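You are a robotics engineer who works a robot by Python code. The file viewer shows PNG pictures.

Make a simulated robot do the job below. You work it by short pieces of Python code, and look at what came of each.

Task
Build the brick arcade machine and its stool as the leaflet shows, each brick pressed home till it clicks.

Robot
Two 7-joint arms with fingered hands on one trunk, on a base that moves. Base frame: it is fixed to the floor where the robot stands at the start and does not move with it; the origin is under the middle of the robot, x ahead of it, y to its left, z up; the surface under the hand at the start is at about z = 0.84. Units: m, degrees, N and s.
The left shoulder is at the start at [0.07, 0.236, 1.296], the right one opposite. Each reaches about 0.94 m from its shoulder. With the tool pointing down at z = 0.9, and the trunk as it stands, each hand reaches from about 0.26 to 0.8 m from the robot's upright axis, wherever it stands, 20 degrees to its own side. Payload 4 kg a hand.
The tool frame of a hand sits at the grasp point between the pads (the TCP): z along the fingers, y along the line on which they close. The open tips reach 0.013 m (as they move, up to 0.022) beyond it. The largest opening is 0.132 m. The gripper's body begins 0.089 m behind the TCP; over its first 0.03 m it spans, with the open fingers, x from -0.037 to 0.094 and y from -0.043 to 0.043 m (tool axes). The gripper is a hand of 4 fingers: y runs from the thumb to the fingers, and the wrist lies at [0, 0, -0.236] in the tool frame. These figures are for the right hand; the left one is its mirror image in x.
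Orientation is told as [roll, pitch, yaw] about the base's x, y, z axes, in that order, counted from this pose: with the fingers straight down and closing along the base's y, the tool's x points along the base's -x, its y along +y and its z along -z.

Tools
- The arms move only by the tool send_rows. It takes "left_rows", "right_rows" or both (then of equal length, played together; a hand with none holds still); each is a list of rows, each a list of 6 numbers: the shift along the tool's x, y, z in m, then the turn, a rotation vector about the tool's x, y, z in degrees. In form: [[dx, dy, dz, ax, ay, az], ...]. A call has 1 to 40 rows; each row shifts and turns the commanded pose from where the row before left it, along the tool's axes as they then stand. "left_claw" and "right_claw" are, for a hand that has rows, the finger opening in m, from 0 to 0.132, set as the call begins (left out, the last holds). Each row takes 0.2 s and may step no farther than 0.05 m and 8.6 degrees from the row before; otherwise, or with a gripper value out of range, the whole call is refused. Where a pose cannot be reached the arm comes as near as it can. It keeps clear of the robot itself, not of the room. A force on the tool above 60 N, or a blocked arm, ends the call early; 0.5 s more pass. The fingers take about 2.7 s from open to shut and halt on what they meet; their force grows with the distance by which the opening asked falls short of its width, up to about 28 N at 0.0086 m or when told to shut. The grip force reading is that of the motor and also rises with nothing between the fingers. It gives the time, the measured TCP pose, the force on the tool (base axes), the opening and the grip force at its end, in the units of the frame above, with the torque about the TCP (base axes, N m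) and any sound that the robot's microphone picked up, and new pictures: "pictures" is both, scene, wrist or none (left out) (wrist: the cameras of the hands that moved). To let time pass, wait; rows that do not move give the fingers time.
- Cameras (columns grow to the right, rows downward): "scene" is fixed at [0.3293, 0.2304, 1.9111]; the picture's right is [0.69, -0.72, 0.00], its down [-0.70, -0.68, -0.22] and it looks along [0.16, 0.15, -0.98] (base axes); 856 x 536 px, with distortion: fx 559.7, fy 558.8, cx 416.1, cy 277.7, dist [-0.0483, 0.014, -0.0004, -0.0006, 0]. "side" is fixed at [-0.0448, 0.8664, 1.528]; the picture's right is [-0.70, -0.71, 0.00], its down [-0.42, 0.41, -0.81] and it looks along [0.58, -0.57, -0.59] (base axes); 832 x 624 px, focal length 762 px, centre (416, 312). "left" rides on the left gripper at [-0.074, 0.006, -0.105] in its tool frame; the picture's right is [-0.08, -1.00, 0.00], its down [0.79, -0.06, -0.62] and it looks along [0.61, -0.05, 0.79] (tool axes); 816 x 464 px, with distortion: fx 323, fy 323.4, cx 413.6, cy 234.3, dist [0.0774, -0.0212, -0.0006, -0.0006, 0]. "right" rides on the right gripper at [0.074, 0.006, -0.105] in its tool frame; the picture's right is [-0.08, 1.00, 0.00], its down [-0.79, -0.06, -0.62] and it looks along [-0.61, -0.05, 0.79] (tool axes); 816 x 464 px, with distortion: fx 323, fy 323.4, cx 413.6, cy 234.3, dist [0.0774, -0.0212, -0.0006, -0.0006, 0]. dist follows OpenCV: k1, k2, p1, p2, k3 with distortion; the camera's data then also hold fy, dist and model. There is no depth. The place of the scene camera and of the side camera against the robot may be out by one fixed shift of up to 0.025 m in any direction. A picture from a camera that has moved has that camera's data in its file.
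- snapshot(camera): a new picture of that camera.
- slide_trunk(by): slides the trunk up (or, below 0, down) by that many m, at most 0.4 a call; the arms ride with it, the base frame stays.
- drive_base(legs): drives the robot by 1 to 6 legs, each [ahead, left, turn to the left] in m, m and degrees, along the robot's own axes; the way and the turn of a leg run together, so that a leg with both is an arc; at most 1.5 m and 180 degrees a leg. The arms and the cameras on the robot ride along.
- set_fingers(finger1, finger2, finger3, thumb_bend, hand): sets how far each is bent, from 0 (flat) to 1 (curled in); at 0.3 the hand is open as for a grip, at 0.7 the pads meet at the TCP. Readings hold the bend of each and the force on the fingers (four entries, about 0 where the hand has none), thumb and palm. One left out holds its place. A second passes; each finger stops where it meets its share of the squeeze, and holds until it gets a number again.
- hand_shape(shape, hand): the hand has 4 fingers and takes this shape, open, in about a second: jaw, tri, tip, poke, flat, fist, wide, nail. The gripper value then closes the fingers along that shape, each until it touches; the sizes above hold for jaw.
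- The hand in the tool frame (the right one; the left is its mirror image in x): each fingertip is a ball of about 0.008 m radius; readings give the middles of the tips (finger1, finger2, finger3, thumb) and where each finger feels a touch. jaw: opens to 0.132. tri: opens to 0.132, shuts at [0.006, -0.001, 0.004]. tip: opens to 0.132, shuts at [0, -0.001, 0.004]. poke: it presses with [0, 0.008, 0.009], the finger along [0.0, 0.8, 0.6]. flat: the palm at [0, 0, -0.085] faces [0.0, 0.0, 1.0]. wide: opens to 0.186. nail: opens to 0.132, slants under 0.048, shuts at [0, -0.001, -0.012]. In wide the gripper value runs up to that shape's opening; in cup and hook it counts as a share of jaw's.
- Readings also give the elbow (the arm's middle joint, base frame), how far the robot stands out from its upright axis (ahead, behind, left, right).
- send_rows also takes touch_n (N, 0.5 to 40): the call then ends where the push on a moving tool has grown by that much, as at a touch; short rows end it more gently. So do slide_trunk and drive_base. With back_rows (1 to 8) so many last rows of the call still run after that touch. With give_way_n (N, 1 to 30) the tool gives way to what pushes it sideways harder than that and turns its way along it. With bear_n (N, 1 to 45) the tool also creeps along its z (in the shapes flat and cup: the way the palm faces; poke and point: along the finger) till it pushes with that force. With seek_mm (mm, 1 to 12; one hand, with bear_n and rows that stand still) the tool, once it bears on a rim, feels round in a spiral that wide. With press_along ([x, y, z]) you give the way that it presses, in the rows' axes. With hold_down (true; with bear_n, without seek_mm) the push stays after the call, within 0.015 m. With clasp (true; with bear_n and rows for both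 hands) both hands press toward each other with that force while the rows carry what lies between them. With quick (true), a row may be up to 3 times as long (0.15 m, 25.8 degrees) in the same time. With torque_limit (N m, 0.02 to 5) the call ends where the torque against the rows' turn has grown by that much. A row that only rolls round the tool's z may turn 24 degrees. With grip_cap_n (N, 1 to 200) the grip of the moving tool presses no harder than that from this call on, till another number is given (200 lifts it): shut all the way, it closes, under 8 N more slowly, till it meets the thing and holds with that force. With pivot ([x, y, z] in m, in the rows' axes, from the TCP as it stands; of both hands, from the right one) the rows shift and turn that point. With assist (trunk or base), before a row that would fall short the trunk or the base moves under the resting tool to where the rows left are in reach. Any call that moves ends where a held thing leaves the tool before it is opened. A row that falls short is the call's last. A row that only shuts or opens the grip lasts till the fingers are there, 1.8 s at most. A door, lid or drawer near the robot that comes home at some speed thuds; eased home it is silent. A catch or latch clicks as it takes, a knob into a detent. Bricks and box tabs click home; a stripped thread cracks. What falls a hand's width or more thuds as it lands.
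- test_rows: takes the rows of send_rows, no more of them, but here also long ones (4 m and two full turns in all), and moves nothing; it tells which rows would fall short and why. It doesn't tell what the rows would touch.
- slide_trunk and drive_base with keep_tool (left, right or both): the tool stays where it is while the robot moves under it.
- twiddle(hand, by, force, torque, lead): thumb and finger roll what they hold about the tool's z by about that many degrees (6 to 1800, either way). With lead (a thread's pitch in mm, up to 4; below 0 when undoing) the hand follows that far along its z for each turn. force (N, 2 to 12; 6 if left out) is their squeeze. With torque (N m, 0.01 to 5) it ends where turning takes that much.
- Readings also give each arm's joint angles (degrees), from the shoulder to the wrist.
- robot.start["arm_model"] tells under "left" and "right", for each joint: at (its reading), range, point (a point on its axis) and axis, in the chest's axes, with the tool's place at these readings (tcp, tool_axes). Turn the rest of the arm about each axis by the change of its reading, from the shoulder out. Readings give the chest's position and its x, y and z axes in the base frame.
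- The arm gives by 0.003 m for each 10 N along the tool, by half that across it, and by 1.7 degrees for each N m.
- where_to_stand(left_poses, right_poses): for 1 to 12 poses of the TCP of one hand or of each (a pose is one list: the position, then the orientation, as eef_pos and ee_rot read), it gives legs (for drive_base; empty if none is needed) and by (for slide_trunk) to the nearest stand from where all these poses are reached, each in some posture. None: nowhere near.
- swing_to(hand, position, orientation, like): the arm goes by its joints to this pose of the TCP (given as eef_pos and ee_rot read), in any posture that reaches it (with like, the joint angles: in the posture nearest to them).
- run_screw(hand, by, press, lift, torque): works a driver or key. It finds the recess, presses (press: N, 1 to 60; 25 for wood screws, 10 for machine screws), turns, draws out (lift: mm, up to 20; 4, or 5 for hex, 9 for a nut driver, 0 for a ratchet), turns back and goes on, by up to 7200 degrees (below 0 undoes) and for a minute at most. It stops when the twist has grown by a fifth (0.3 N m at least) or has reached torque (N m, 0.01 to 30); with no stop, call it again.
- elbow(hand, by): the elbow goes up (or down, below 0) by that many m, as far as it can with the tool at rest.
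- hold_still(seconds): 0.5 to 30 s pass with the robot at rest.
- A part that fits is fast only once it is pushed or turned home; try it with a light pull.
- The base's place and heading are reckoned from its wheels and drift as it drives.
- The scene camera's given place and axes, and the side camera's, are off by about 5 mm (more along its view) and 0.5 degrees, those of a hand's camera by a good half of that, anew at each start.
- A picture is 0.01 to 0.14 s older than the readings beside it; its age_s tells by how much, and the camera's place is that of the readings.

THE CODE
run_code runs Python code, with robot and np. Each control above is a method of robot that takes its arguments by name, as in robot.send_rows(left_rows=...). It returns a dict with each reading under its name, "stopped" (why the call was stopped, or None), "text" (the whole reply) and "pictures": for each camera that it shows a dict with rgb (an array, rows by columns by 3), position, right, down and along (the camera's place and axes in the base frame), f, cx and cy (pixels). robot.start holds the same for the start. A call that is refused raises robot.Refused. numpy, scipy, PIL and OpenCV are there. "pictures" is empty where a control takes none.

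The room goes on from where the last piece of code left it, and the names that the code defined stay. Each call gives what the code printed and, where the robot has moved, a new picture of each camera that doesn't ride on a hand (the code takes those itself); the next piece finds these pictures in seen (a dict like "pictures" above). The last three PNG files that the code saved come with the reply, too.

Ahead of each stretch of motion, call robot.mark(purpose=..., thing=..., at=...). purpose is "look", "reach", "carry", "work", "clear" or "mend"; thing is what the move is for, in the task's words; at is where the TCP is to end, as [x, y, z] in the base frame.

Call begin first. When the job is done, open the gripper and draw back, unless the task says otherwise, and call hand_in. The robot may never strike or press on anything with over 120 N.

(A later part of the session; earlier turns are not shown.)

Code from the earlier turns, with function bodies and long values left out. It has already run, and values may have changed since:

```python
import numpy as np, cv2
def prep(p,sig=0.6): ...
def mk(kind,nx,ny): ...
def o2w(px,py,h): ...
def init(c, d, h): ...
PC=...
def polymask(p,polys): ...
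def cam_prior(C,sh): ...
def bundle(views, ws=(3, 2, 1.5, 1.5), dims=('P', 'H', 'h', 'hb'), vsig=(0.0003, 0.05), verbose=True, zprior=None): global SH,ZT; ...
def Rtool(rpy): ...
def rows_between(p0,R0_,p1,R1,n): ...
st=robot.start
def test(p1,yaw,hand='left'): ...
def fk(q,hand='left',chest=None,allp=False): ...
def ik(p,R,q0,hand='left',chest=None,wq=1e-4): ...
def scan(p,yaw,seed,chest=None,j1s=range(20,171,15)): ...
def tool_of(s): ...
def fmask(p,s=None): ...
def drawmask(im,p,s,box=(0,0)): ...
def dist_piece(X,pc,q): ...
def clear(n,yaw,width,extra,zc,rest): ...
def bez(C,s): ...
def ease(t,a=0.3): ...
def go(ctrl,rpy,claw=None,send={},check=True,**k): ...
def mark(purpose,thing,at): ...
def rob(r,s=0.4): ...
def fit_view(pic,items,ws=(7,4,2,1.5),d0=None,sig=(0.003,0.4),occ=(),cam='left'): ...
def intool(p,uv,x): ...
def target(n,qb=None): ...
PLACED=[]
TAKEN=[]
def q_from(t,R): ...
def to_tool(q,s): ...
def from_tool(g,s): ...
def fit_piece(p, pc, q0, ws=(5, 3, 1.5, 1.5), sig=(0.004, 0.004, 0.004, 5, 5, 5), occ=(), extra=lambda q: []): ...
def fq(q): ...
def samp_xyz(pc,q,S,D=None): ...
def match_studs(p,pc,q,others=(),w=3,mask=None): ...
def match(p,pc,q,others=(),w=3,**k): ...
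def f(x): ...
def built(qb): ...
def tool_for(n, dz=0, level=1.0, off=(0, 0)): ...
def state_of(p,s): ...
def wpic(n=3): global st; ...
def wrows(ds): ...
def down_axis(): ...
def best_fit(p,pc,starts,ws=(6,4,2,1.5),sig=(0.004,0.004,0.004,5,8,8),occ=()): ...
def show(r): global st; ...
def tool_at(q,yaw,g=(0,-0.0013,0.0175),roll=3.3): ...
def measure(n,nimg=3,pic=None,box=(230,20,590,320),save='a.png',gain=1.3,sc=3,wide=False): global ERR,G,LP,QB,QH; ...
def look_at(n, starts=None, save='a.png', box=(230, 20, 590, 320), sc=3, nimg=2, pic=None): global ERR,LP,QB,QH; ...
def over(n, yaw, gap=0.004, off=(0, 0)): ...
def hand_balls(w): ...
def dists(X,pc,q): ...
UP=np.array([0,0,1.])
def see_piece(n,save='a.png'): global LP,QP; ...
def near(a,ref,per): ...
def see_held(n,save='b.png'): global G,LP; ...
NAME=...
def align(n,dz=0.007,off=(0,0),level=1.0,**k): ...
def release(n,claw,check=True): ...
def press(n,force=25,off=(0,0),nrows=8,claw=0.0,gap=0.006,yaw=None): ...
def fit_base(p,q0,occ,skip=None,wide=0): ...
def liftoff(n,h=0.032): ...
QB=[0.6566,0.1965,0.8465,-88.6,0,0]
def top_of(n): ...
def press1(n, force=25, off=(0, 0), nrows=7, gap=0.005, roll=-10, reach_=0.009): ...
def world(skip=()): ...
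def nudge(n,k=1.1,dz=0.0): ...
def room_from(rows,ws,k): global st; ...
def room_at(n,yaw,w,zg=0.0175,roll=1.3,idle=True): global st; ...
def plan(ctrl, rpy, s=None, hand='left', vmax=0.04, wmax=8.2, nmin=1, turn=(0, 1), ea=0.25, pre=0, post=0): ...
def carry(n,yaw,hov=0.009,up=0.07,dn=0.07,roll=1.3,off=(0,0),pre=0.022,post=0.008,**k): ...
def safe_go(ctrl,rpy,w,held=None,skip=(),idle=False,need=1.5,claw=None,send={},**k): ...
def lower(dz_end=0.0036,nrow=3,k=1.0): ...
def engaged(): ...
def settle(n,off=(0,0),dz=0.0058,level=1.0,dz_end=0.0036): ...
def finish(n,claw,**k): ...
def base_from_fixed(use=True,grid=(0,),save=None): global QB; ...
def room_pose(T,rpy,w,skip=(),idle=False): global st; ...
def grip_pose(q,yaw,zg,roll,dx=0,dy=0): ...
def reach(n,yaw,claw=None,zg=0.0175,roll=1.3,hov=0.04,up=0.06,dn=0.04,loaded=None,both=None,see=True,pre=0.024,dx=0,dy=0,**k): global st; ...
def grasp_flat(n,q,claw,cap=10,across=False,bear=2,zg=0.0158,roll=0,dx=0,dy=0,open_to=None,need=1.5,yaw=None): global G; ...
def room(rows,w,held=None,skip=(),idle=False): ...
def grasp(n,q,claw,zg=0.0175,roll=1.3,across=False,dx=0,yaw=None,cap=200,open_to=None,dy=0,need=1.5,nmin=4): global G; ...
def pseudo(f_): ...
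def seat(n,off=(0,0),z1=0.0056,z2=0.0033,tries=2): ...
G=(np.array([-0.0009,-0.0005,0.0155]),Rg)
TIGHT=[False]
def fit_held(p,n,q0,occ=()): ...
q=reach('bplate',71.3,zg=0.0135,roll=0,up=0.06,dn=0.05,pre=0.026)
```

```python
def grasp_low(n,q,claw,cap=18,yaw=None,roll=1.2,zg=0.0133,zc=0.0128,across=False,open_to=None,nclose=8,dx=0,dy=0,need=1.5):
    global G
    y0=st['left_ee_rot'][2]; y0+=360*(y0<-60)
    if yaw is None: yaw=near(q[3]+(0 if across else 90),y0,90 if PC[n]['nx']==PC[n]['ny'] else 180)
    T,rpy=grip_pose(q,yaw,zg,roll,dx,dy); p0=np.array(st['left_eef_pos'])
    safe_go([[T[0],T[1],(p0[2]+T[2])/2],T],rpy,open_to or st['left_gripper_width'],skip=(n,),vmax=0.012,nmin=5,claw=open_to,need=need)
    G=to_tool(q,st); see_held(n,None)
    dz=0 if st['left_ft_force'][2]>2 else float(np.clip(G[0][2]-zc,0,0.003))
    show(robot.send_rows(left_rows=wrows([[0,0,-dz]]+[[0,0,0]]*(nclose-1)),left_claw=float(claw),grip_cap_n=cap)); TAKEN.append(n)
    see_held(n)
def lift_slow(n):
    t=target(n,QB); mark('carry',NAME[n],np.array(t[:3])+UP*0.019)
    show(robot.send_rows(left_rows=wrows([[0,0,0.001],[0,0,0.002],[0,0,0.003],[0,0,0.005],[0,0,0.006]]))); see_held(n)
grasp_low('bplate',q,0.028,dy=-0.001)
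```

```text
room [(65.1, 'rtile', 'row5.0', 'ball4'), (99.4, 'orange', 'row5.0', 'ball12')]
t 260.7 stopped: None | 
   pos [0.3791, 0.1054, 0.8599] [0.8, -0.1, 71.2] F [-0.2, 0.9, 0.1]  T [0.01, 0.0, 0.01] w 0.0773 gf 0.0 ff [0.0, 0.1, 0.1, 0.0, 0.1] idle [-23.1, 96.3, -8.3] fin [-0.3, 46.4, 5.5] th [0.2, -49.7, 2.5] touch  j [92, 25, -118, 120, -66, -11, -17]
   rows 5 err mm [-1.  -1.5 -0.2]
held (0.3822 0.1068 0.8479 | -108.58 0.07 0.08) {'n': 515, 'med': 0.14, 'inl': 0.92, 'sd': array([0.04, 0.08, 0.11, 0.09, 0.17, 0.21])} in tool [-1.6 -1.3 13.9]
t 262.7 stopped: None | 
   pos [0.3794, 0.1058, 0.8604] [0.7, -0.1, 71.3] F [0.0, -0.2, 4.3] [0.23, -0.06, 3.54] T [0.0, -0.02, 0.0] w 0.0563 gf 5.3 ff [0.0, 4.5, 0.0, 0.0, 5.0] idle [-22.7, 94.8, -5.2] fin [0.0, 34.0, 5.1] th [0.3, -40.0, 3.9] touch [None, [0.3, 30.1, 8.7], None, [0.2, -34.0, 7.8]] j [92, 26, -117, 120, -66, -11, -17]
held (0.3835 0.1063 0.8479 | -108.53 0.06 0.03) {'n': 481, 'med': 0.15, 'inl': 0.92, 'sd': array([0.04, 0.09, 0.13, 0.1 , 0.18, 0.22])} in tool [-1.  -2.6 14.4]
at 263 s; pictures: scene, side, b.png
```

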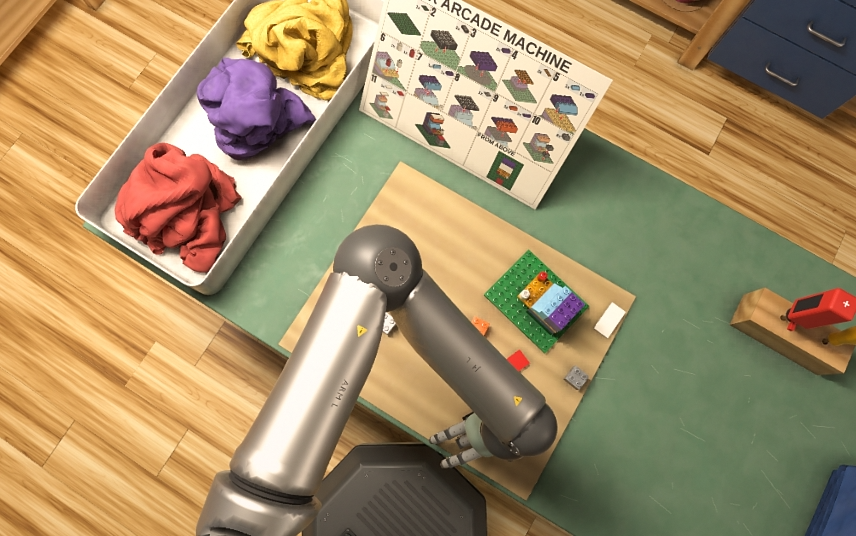

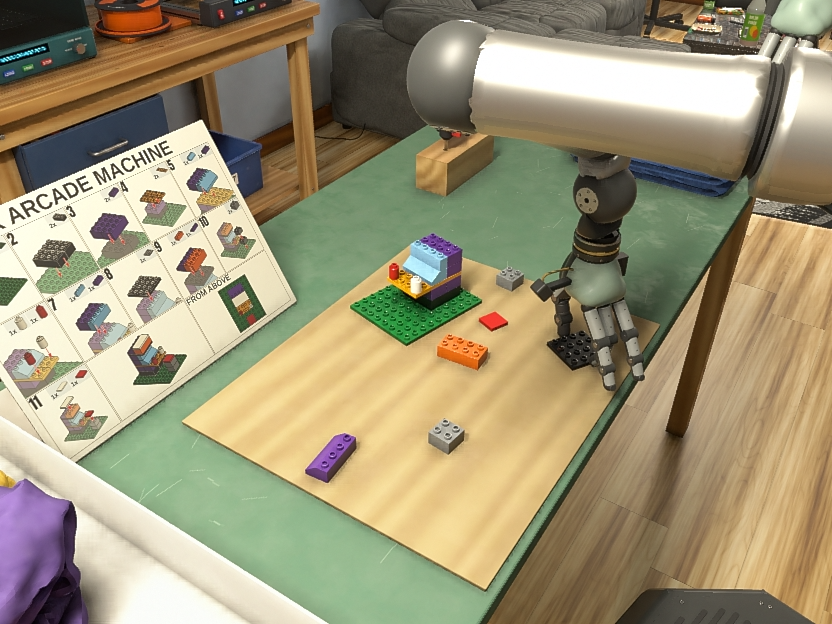

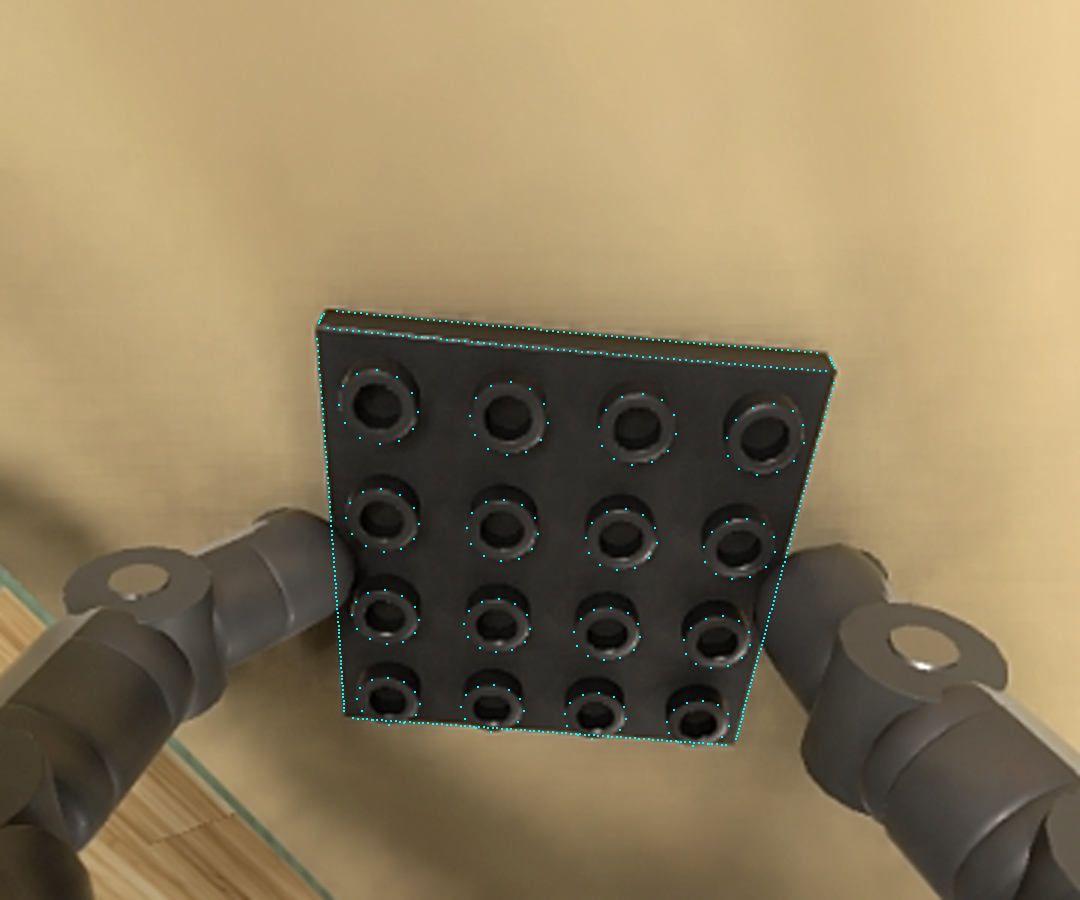

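```python
show(robot.send_rows(left_rows=[[0]*6]*5)); see_held('bplate')
```

```text
t 263.8 stopped: None | 
   pos [0.3795, 0.1058, 0.8604] [0.8, -0.1, 71.3] F [-0.1, 0.1, 5.4] [0.63, -0.34, 4.66] T [-0.03, -0.03, 0.0] w 0.0556 gf 5.0 ff [0.0, 4.6, 0.0, 0.1, 5.0] idle [-23.8, 94.2, -5.1] fin [0.0, 34.0, 5.1] th [-0.4, -39.4, 2.8] touch [None, [0.5, 30.0, 9.3], None, [0.4, -34.1, 8.0]] j [92, 26, -117, 120, -66, -11, -17]
held (0.3837 0.1060 0.8473 | -108.70 0.16 0.09) {'n': 483, 'med': 0.15, 'inl': 0.92, 'sd': array([0.04, 0.09, 0.13, 0.1 , 0.18, 0.22])} in tool [-1.  -2.5 14.4]
at 264 s; pictures: scene, side, b.png
```

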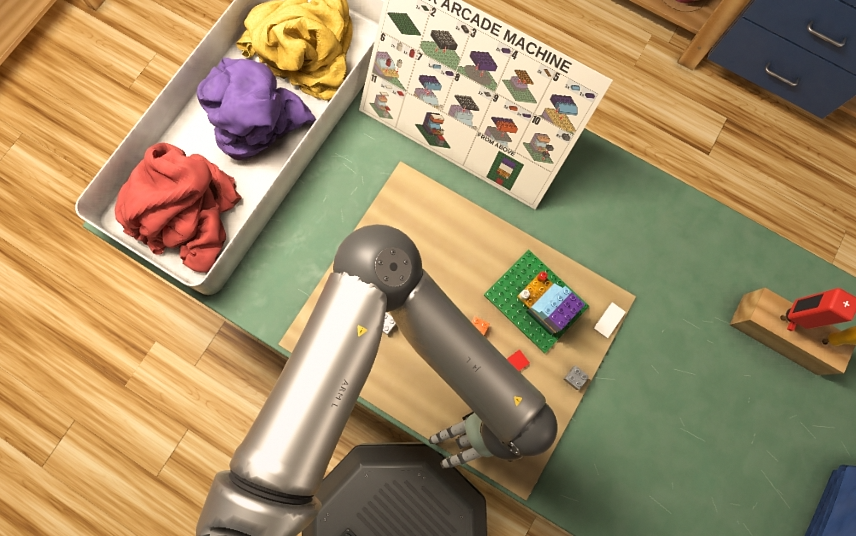

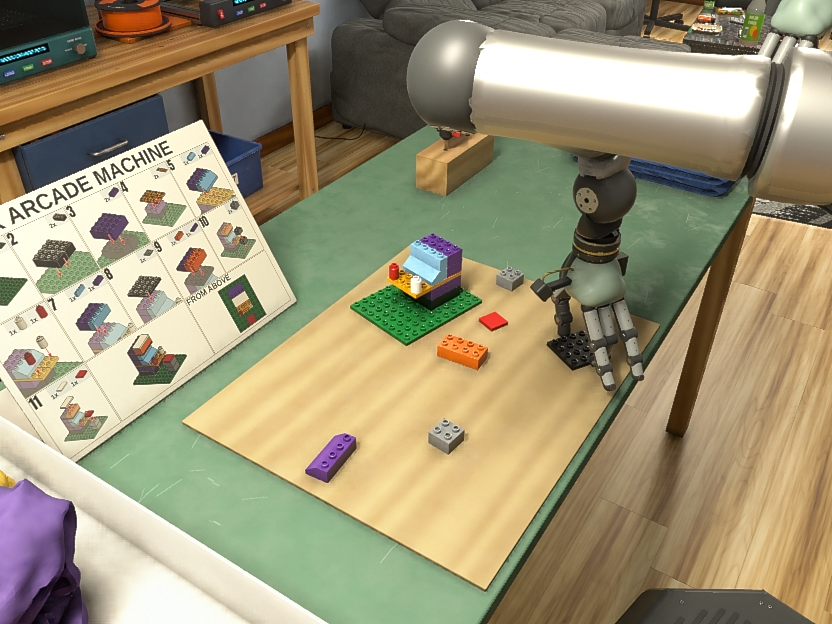

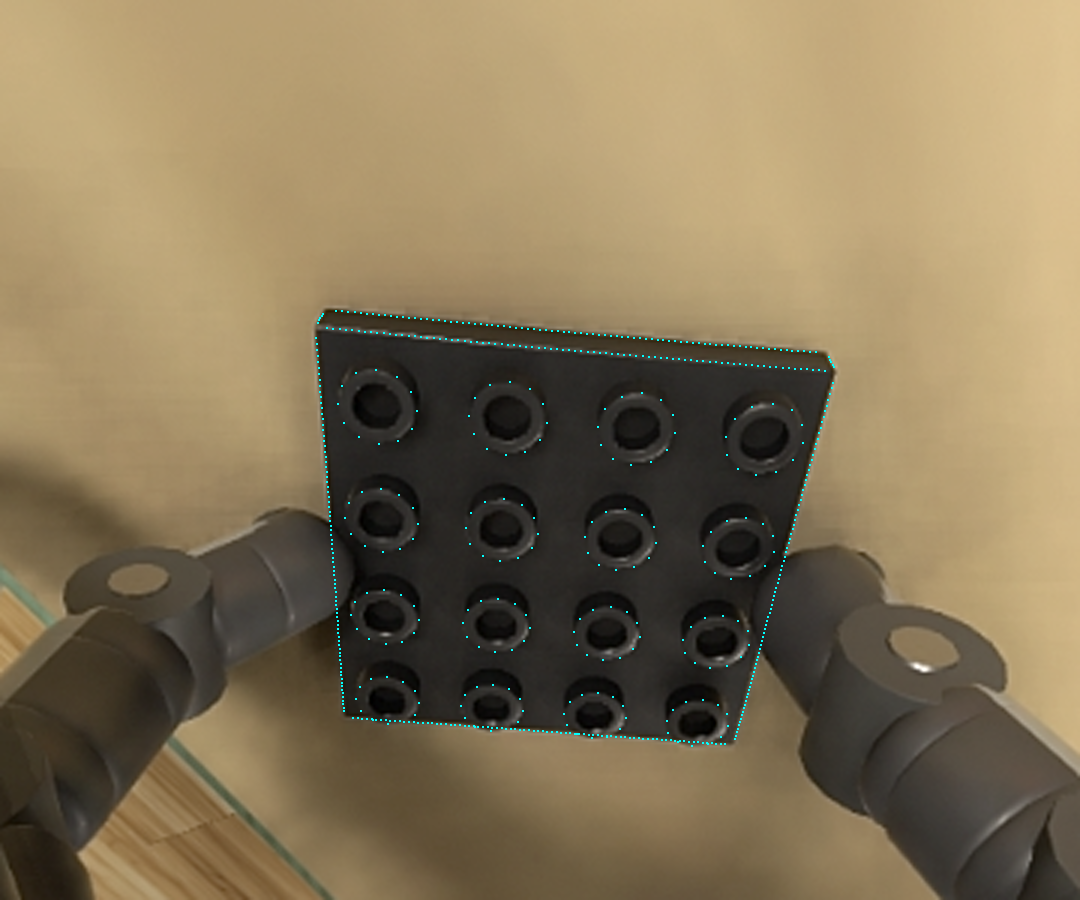

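```python
show(robot.send_rows(left_rows=[[0]*6]*5,left_claw=0.024,grip_cap_n=18)); see_held('bplate')
```

```text
t 265.0 stopped: None | 
   pos [0.3814, 0.1063, 0.8597] [0.8, -0.1, 71.3] F [0.8, 0.0, 5.3] [0.41, 0.06, 4.32] T [0.0, -0.05, 0.02] w 0.0553 gf 5.1 ff [0.1, 4.6, 0.0, 0.1, 5.0] idle [-23.8, 94.2, -5.1] fin [0.0, 34.0, 5.1] th [-0.4, -39.4, 2.8] touch [None, [0.1, 29.8, 9.4], None, [0.6, -33.8, 8.7]] j [92, 26, -117, 120, -66, -11, -17]
held (0.3837 0.1060 0.8473 | -108.70 0.16 0.08) {'n': 483, 'med': 0.15, 'inl': 0.92, 'sd': array([0.04, 0.09, 0.13, 0.1 , 0.18, 0.22])} in tool [-1.  -2.5 14.4]
at 265 s; pictures: scene, side, b.png
```

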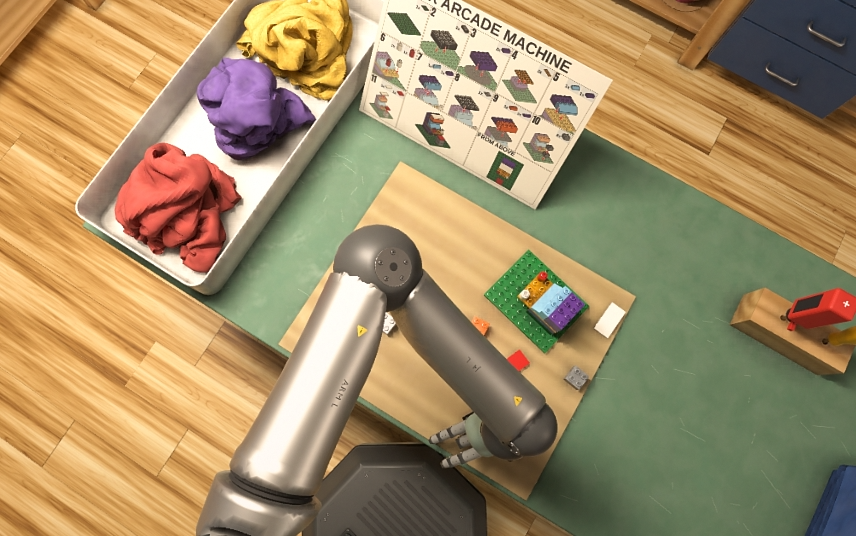

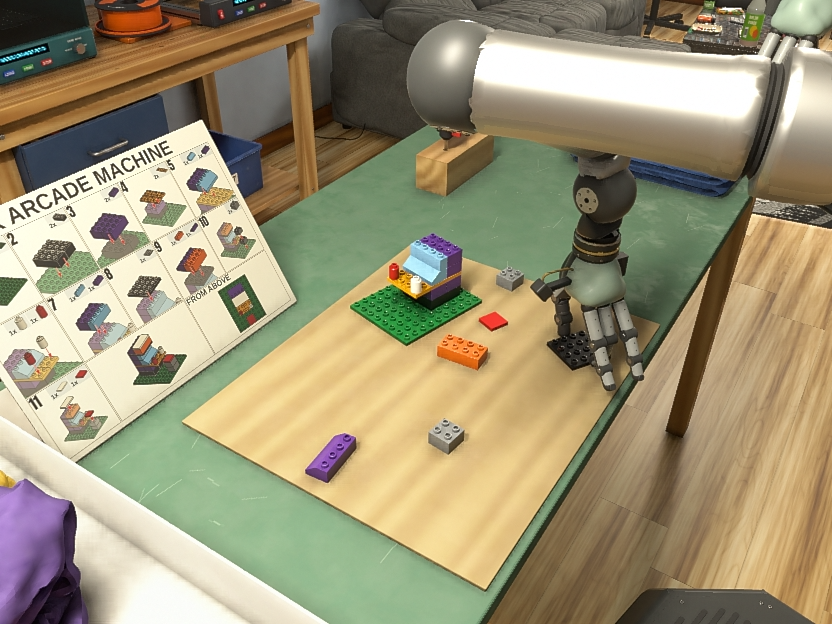

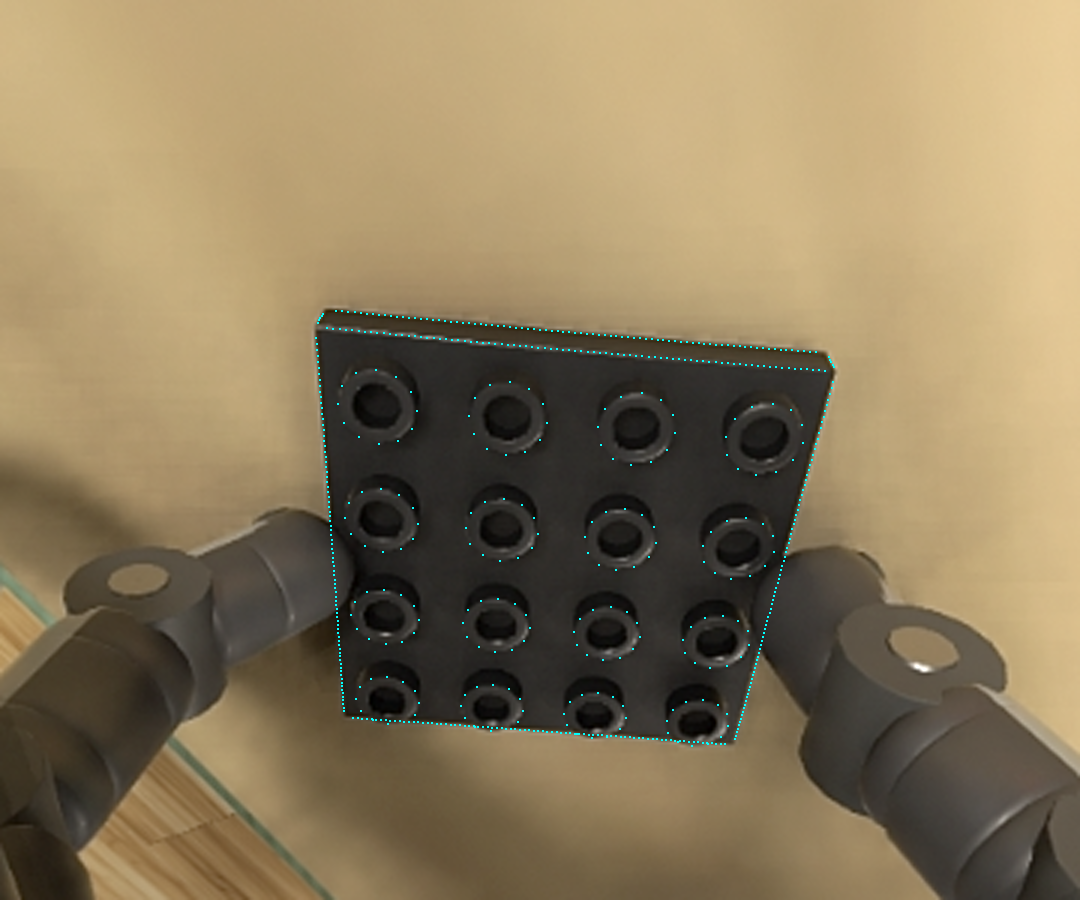

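```python
p0=np.array(st['left_eef_pos']); mark('mend',NAME['bplate'],p0-UP*0.0015)
go([p0-UP*0.0014],[3.1,-0.1,st['left_ee_rot'][2]],claw=0.070,nmin=3,vmax=0.005)
see_held('bplate',None)
show(robot.send_rows(left_rows=[[0]*6]*7,left_claw=0.028,grip_cap_n=18)); see_held('bplate')
```

```text
t 266.6 stopped: None | 
   pos [0.3784, 0.107, 0.861] [2.9, 0.1, 71.4] F [-3.9, 1.2, 9.4]  T [-0.09, -0.38, 0.01] w 0.0687 gf 0.0 ff [0.1, 0.1, 0.0, 0.0, 9.1] idle [-22.9, 101.2, -10.9] fin [-1.1, 43.0, 4.6] th [0.0, -43.0, 3.6] touch [None, None, None, [-1.6, -48.6, 13.3]] j [92, 25, -117, 119, -66, -8, -18]
   rows 3 err mm [-2.8  1.3  0.6]
held (0.3813 0.1068 0.8469 | -108.46 0.04 0.08) {'n': 506, 'med': 0.14, 'inl': 0.92, 'sd': array([0.04, 0.08, 0.12, 0.09, 0.17, 0.21])} in tool [-0.6 -3.5 14.9]
t 268.7 stopped: None | 
   pos [0.3818, 0.1056, 0.8614] [2.9, 0.1, 71.4] F [2.8, -0.3, 9.3] [1.93, -0.19, 9.68] T [-0.02, -0.18, -0.03] w 0.0534 gf 5.1 ff [0.0, 5.9, 0.1, 0.0, 8.2] idle [-22.2, 93.7, -6.1] fin [0.0, 32.5, 4.5] th [0.5, -38.4, 4.6] touch [None, [-1.9, 30.8, 12.5], None, [-1.1, -37.3, 10.8]] j [92, 25, -117, 118, -67, -8, -18]
held (0.3810 0.1069 0.8458 | -108.55 0.04 0.18) {'n': 475, 'med': 0.14, 'inl': 0.91, 'sd': array([0.05, 0.09, 0.13, 0.1 , 0.17, 0.22])} in tool [-0.7 -1.3 15.6]
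at 269 s; pictures: scene, side, b.png
```

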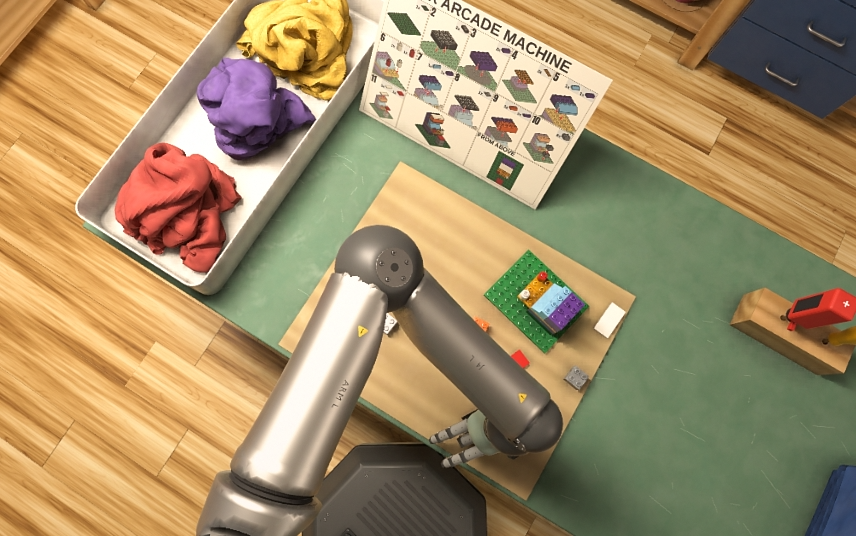

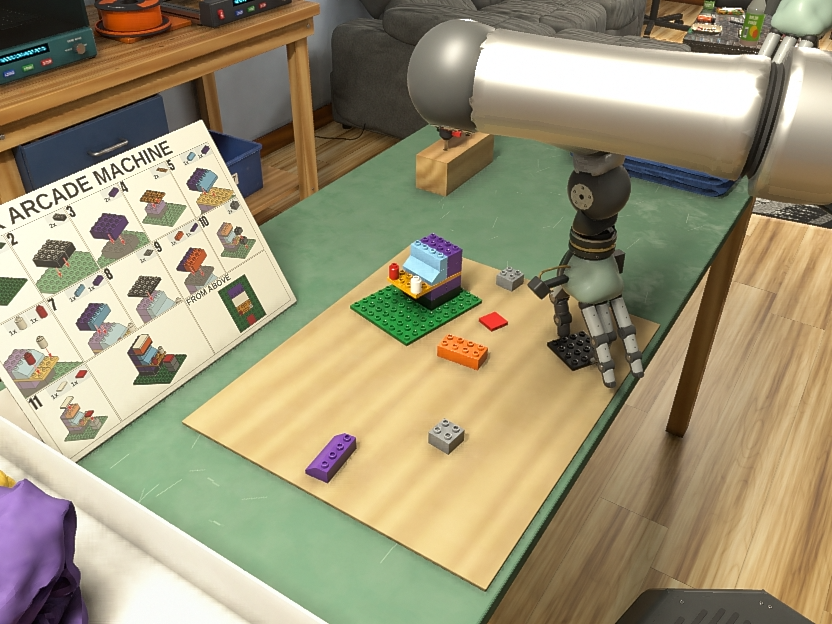

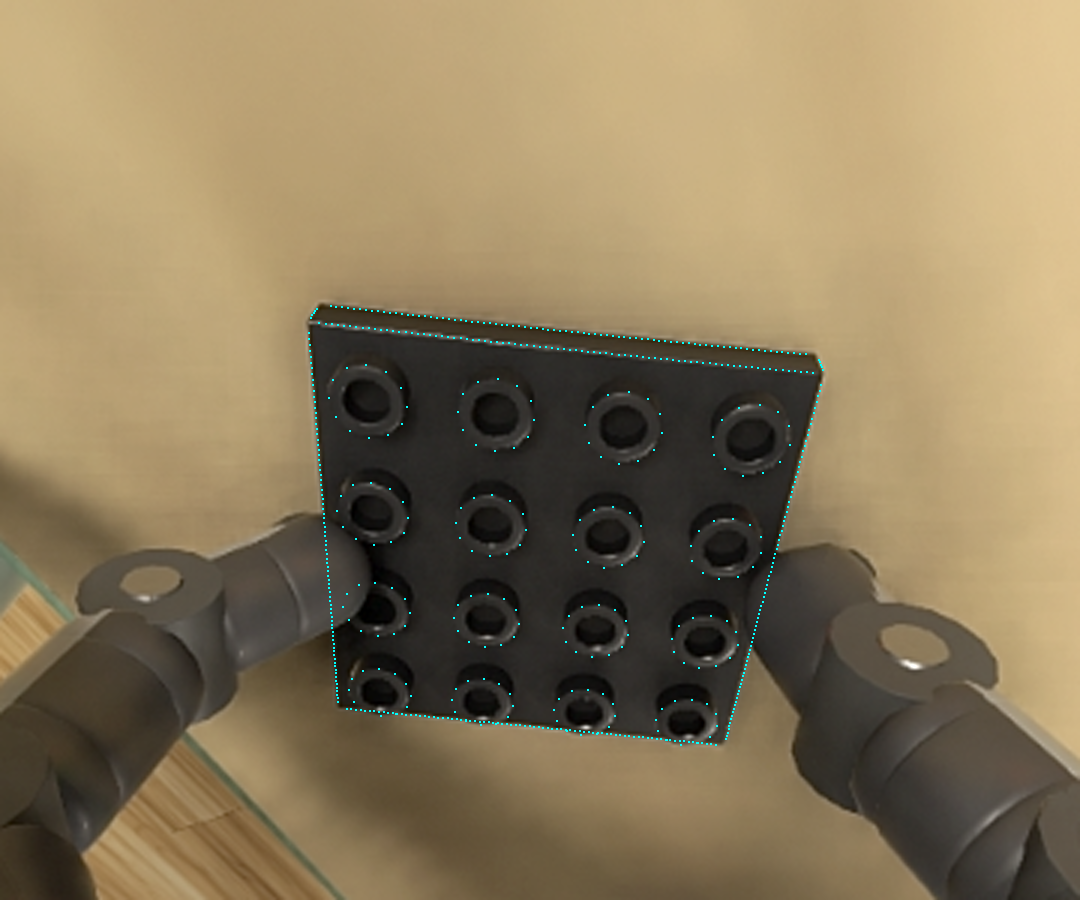

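```python
p0=np.array(st['left_eef_pos'])
rows=plan([p0+UP*0.0005],[-0.2,0.0,st['left_ee_rot'][2]],nmin=3,vmax=0.005)
show(robot.send_rows(left_rows=list(rows)+[[0]*6]*4,left_claw=0.026,grip_cap_n=18,bear_n=3)); see_held('bplate')
```

```text
t 270.6 stopped: None | 
   pos [0.38, 0.1065, 0.864] [0.2, 0.0, 71.5] F [-0.3, 0.9, 5.1] [-0.17, 0.7, 5.28] T [-0.09, -0.13, 0.1] w 0.0443 gf 13.6 ff [0.0, 10.2, 0.0, 0.1, 10.7] idle [-22.4, 89.1, -1.2] fin [-0.1, 30.0, 4.4] th [-0.5, -30.8, 3.2] touch [None, [1.0, 29.9, 14.1], None, [1.5, -29.1, 7.9]] j [92, 26, -117, 121, -66, -11, -16]
held (0.3808 0.1065 0.8463 | -108.70 0.16 0.06) {'n': 435, 'med': 0.16, 'inl': 0.92, 'sd': array([0.05, 0.1 , 0.14, 0.12, 0.2 , 0.25])} in tool [-0.3 -2.5 18. ]
at 271 s; pictures: scene, side, b.png
```

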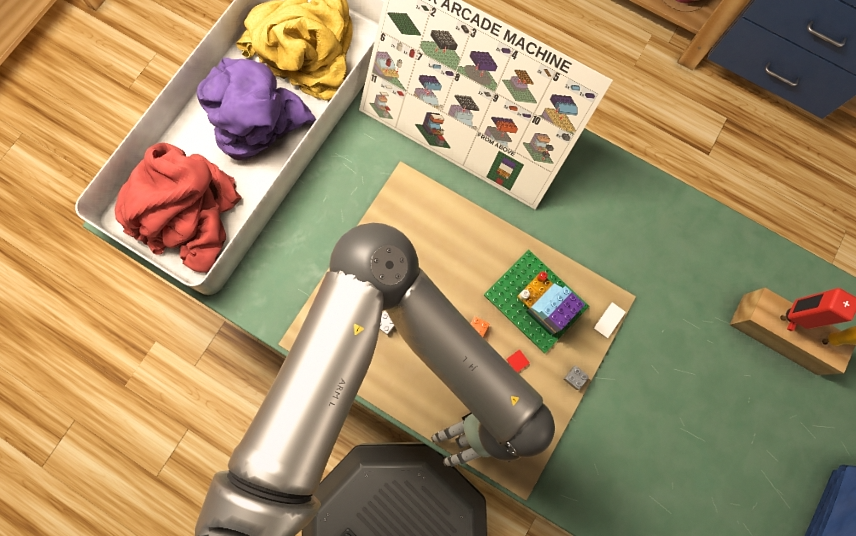

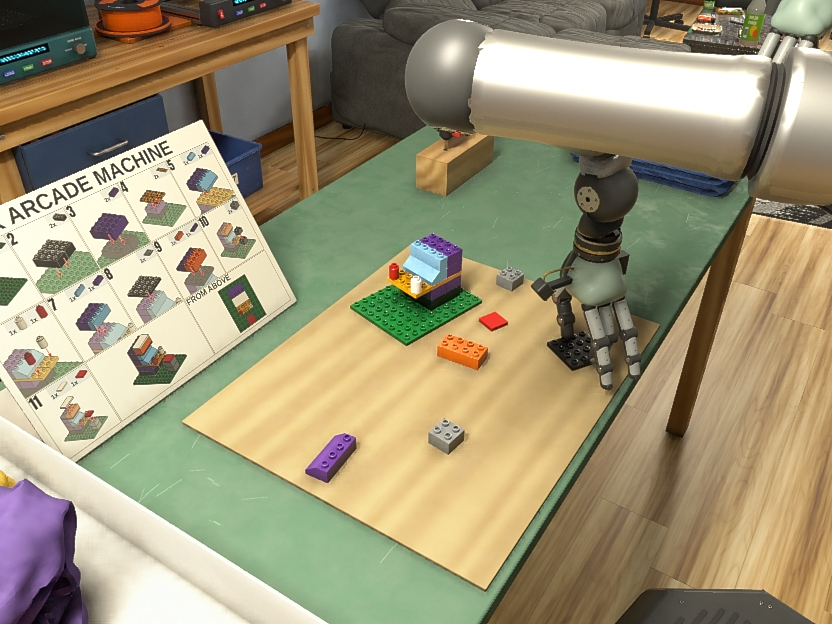

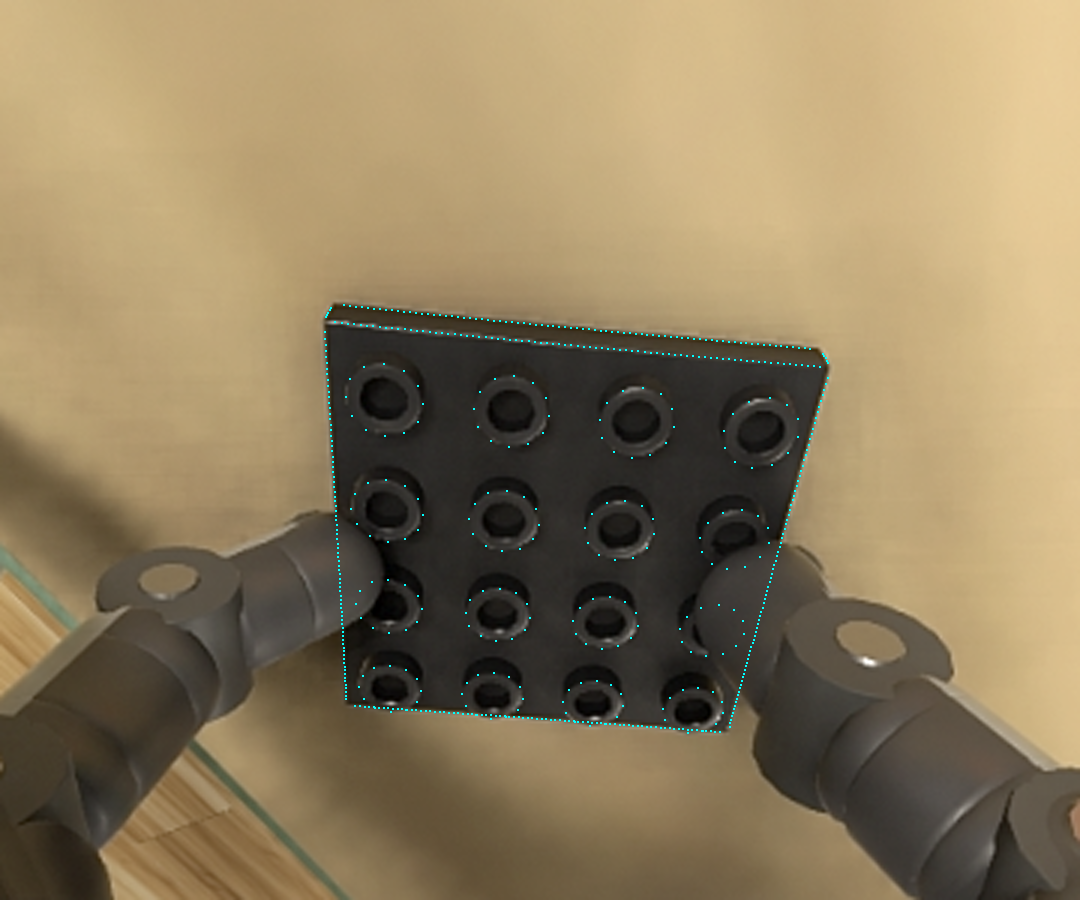

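```python
p0=np.array(st['left_eef_pos'])
rows=plan([p0-UP*0.0022],[1.9,0.0,st['left_ee_rot'][2]],nmin=3,vmax=0.005)
show(robot.send_rows(left_rows=list(rows)+[[0]*6]*2)); see_held('bplate')
```

```text
t 272.0 stopped: None | 
   pos [0.3813, 0.1067, 0.8646] [1.3, 0.0, 71.4] F [1.0, 1.7, 9.3] [1.36, 1.43, 9.44] T [-0.12, -0.33, 0.14] w 0.0443 gf 18.1 ff [0.0, 16.3, 0.0, 0.0, 22.8] idle [-23.5, 80.4, 3.2] fin [-0.1, 30.0, 4.4] th [0.0, -29.9, 1.7] touch [None, [1.0, 30.2, 14.1], None, [-1.9, -31.9, 9.7]] j [92, 26, -117, 120, -67, -10, -17]
held (0.3815 0.1069 0.8464 | -108.96 0.15 0.32) {'n': 431, 'med': 0.16, 'inl': 0.92, 'sd': array([0.05, 0.09, 0.14, 0.12, 0.2 , 0.26])} in tool [-0.2 -2.1 17.9]
at 272 s; pictures: scene, side, b.png
```

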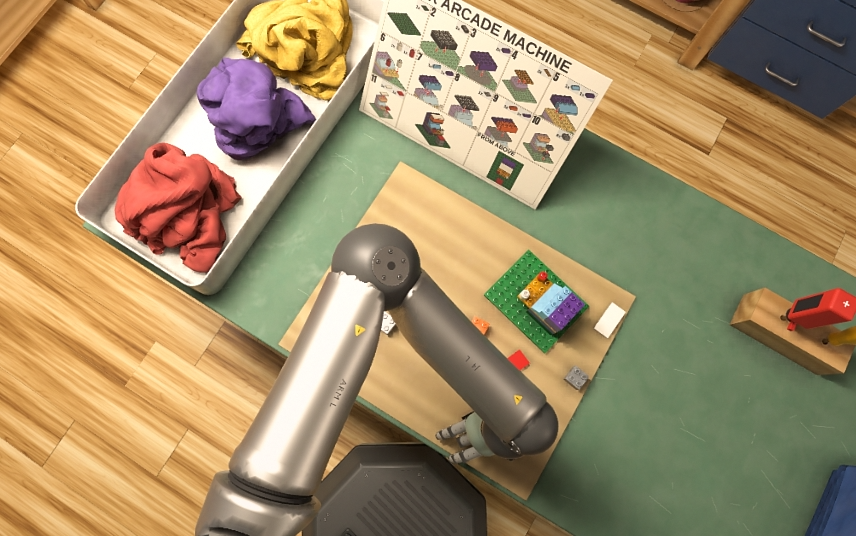

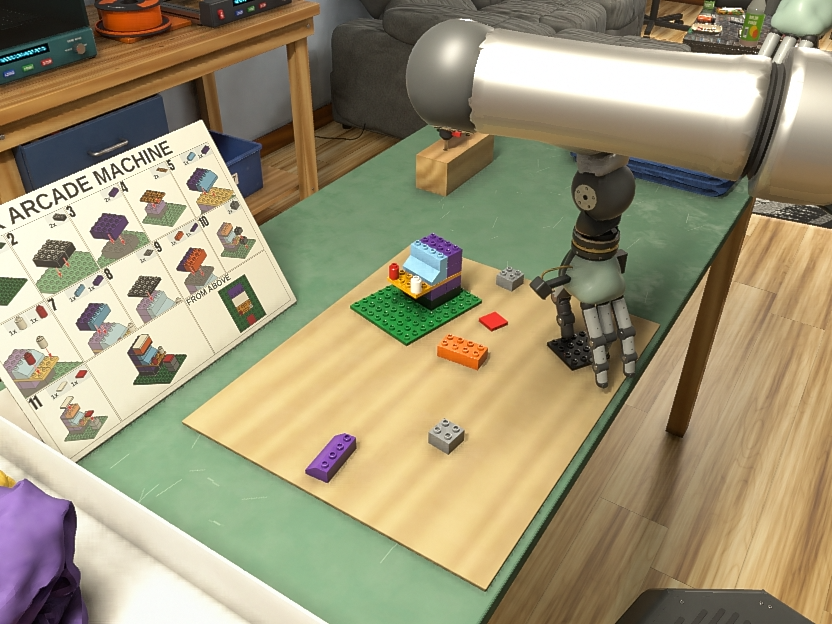

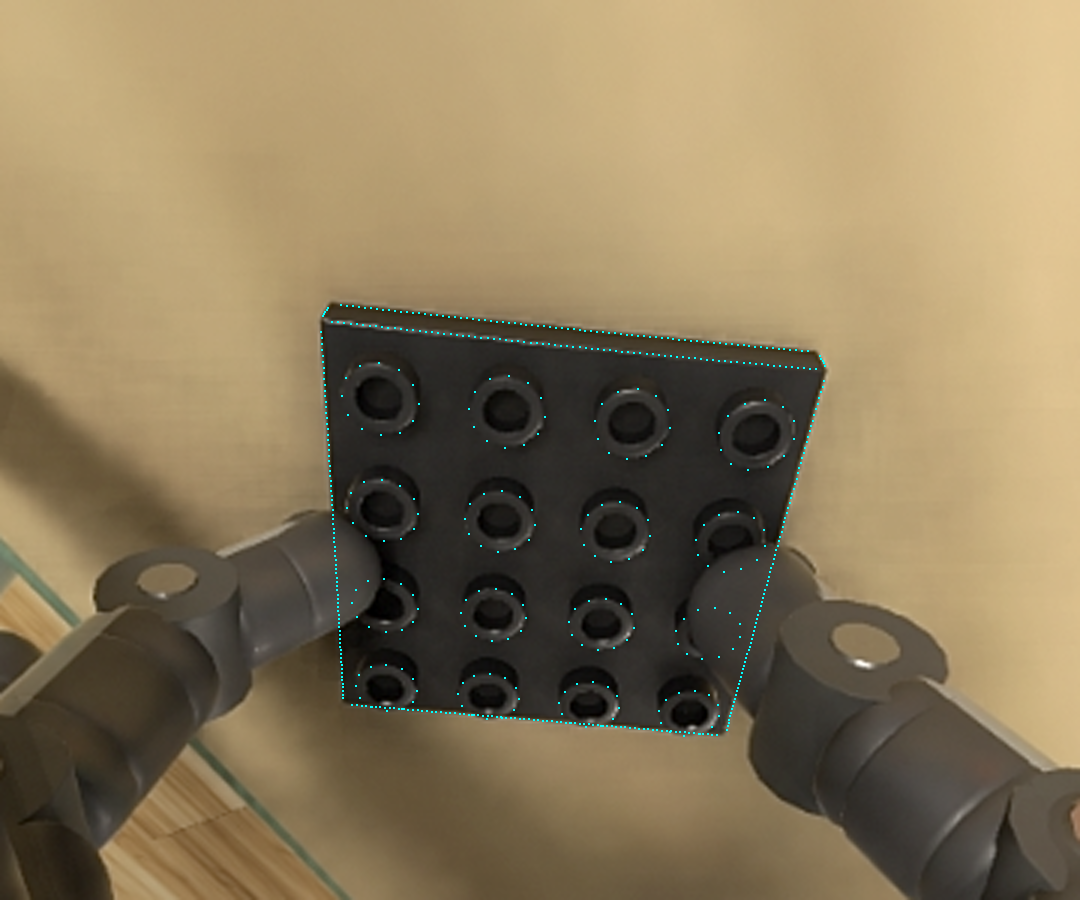

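```python
t=target('bplate',QB); mark('carry',NAME['bplate'],np.array(t[:3])+UP*0.02)
show(robot.send_rows(left_rows=wrows([[0,0,0.001],[0,0,0.0015],[0,0,0.002],[0,0,0.002],[0,0,0.002]]))); see_held('bplate')
```

```text
t 273.5 stopped: None | 
   pos [0.3798, 0.1076, 0.8693] [2.0, 0.1, 71.2] F [-0.4, 0.0, 0.8]  T [0.0, 0.02, 0.0] w 0.0366 gf 18.1 ff [0.0, 63.4, 0.0, 0.0, 25.2] idle [-23.5, 80.4, 3.2] fin [0.3, 23.8, 3.8] th [-0.7, -28.4, 3.3] touch [None, [-0.4, 23.0, 13.0], None, [0.3, -31.0, 13.3]] j [93, 26, -116, 120, -67, -8, -17]
held (0.3822 0.1063 0.8477 | -109.09 0.43 0.82) {'n': 416, 'med': 0.15, 'inl': 0.93, 'sd': array([0.06, 0.1 , 0.15, 0.14, 0.2 , 0.29])} in tool [-0.1 -3.9 21.3]
at 273 s; pictures: scene, side, b.png
```

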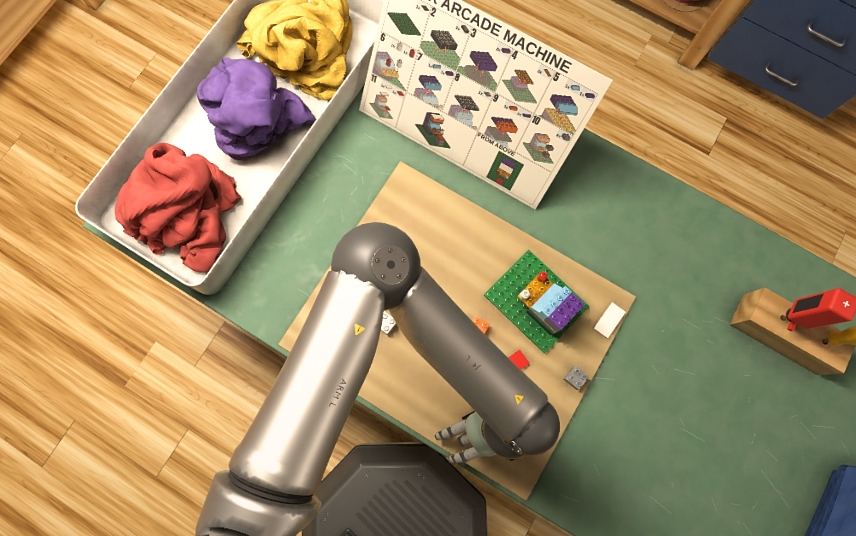

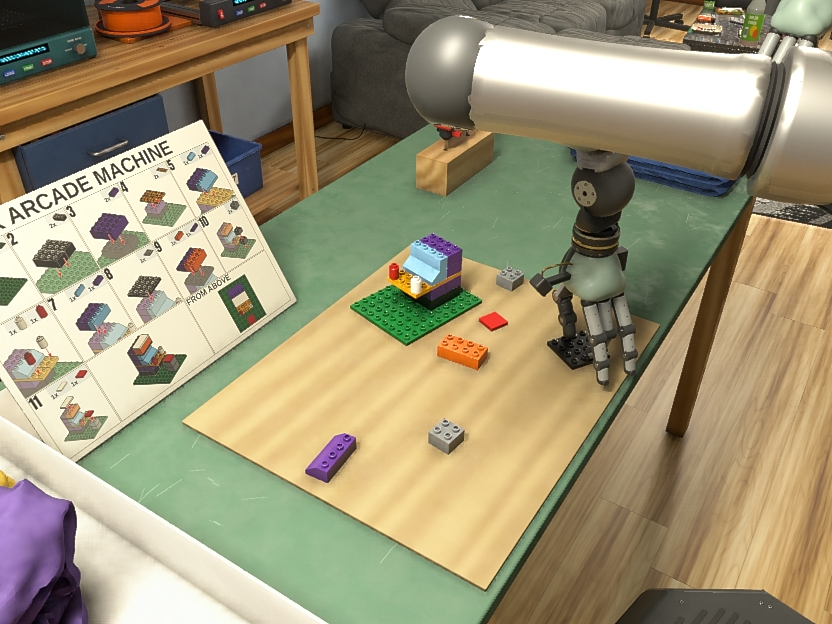

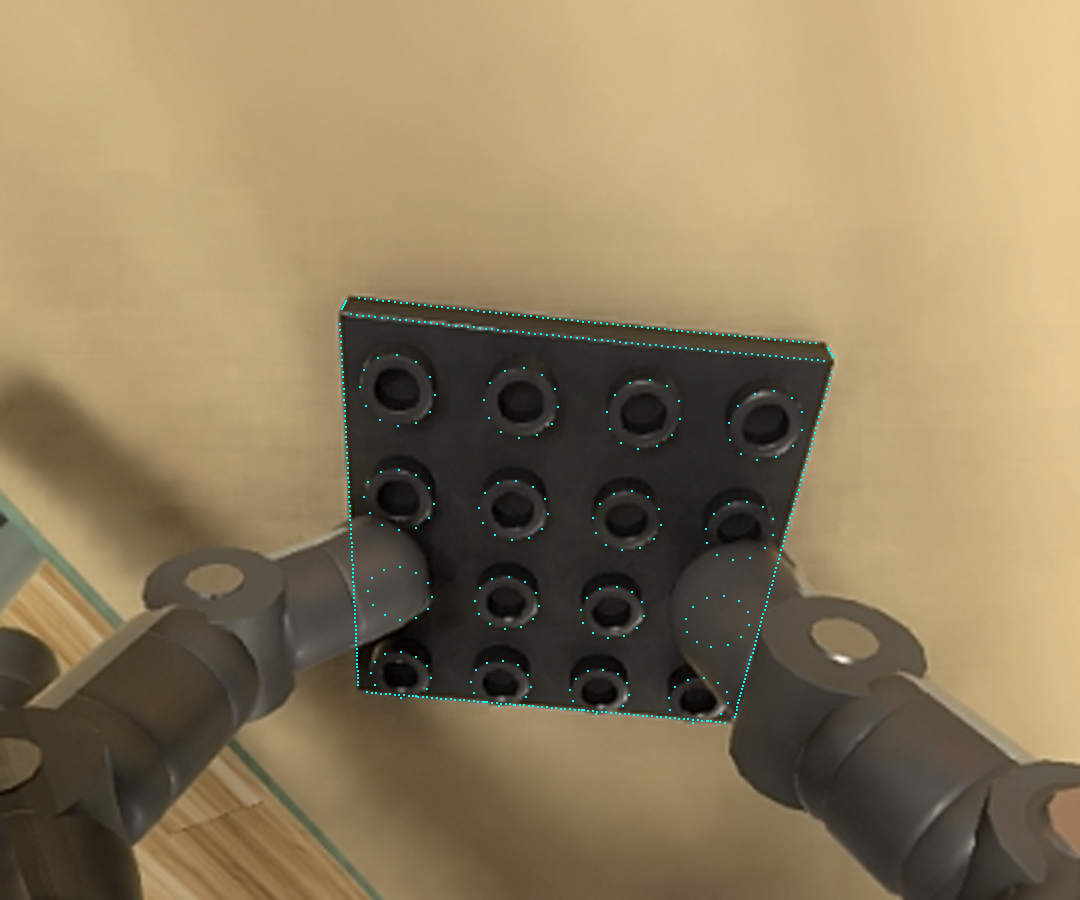

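```python
show(robot.send_rows(left_rows=wrows([[0,0,0.002],[0,0,0.002]]))); see_held('bplate',None)
show(robot.hold_still(seconds=1.5)); see_held('bplate')
```

```text
t 274.1 stopped: None | 
   pos [0.3797, 0.1083, 0.8732] [2.0, 0.0, 71.2] F [0.0, -0.4, 0.0]  T [-0.01, 0.0, 0.02] w 0.0363 gf 18.0 ff [0.0, 62.9, 0.1, 0.1, 25.2] idle [-23.5, 80.4, 3.2] fin [0.2, 24.1, 5.3] th [-0.2, -27.0, 2.2] touch [None, [0.1, 23.2, 12.6], None, [0.4, -29.5, 13.1]] j [93, 26, -116, 121, -68, -8, -17]
held (0.3822 0.1063 0.8521 | -109.06 0.39 0.76) {'n': 413, 'med': 0.16, 'inl': 0.93, 'sd': array([0.06, 0.1 , 0.15, 0.14, 0.21, 0.29])} in tool [-0.1 -3.8 21.3]
t 275.6 stopped: None | 
   pos [0.3796, 0.1083, 0.873] [2.0, 0.0, 71.2] F [-0.7, -0.1, 0.0] [0.04, -0.18, -0.16] T [0.03, -0.01, -0.01] w 0.0363 gf 18.5 ff [0.1, 63.0, 0.0, 0.1, 25.2] idle [-23.5, 80.4, 3.2] fin [0.2, 24.1, 5.3] th [-0.2, -27.0, 2.2] touch [None, [-0.1, 23.3, 13.2], None, [-0.6, -30.4, 12.9]] j [93, 26, -116, 121, -67, -8, -17]
held (0.3821 0.1063 0.8519 | -109.06 0.40 0.79) {'n': 413, 'med': 0.15, 'inl': 0.93, 'sd': array([0.06, 0.1 , 0.15, 0.14, 0.21, 0.29])} in tool [-0.1 -3.8 21.3]
at 276 s; pictures: scene, side, b.png
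```

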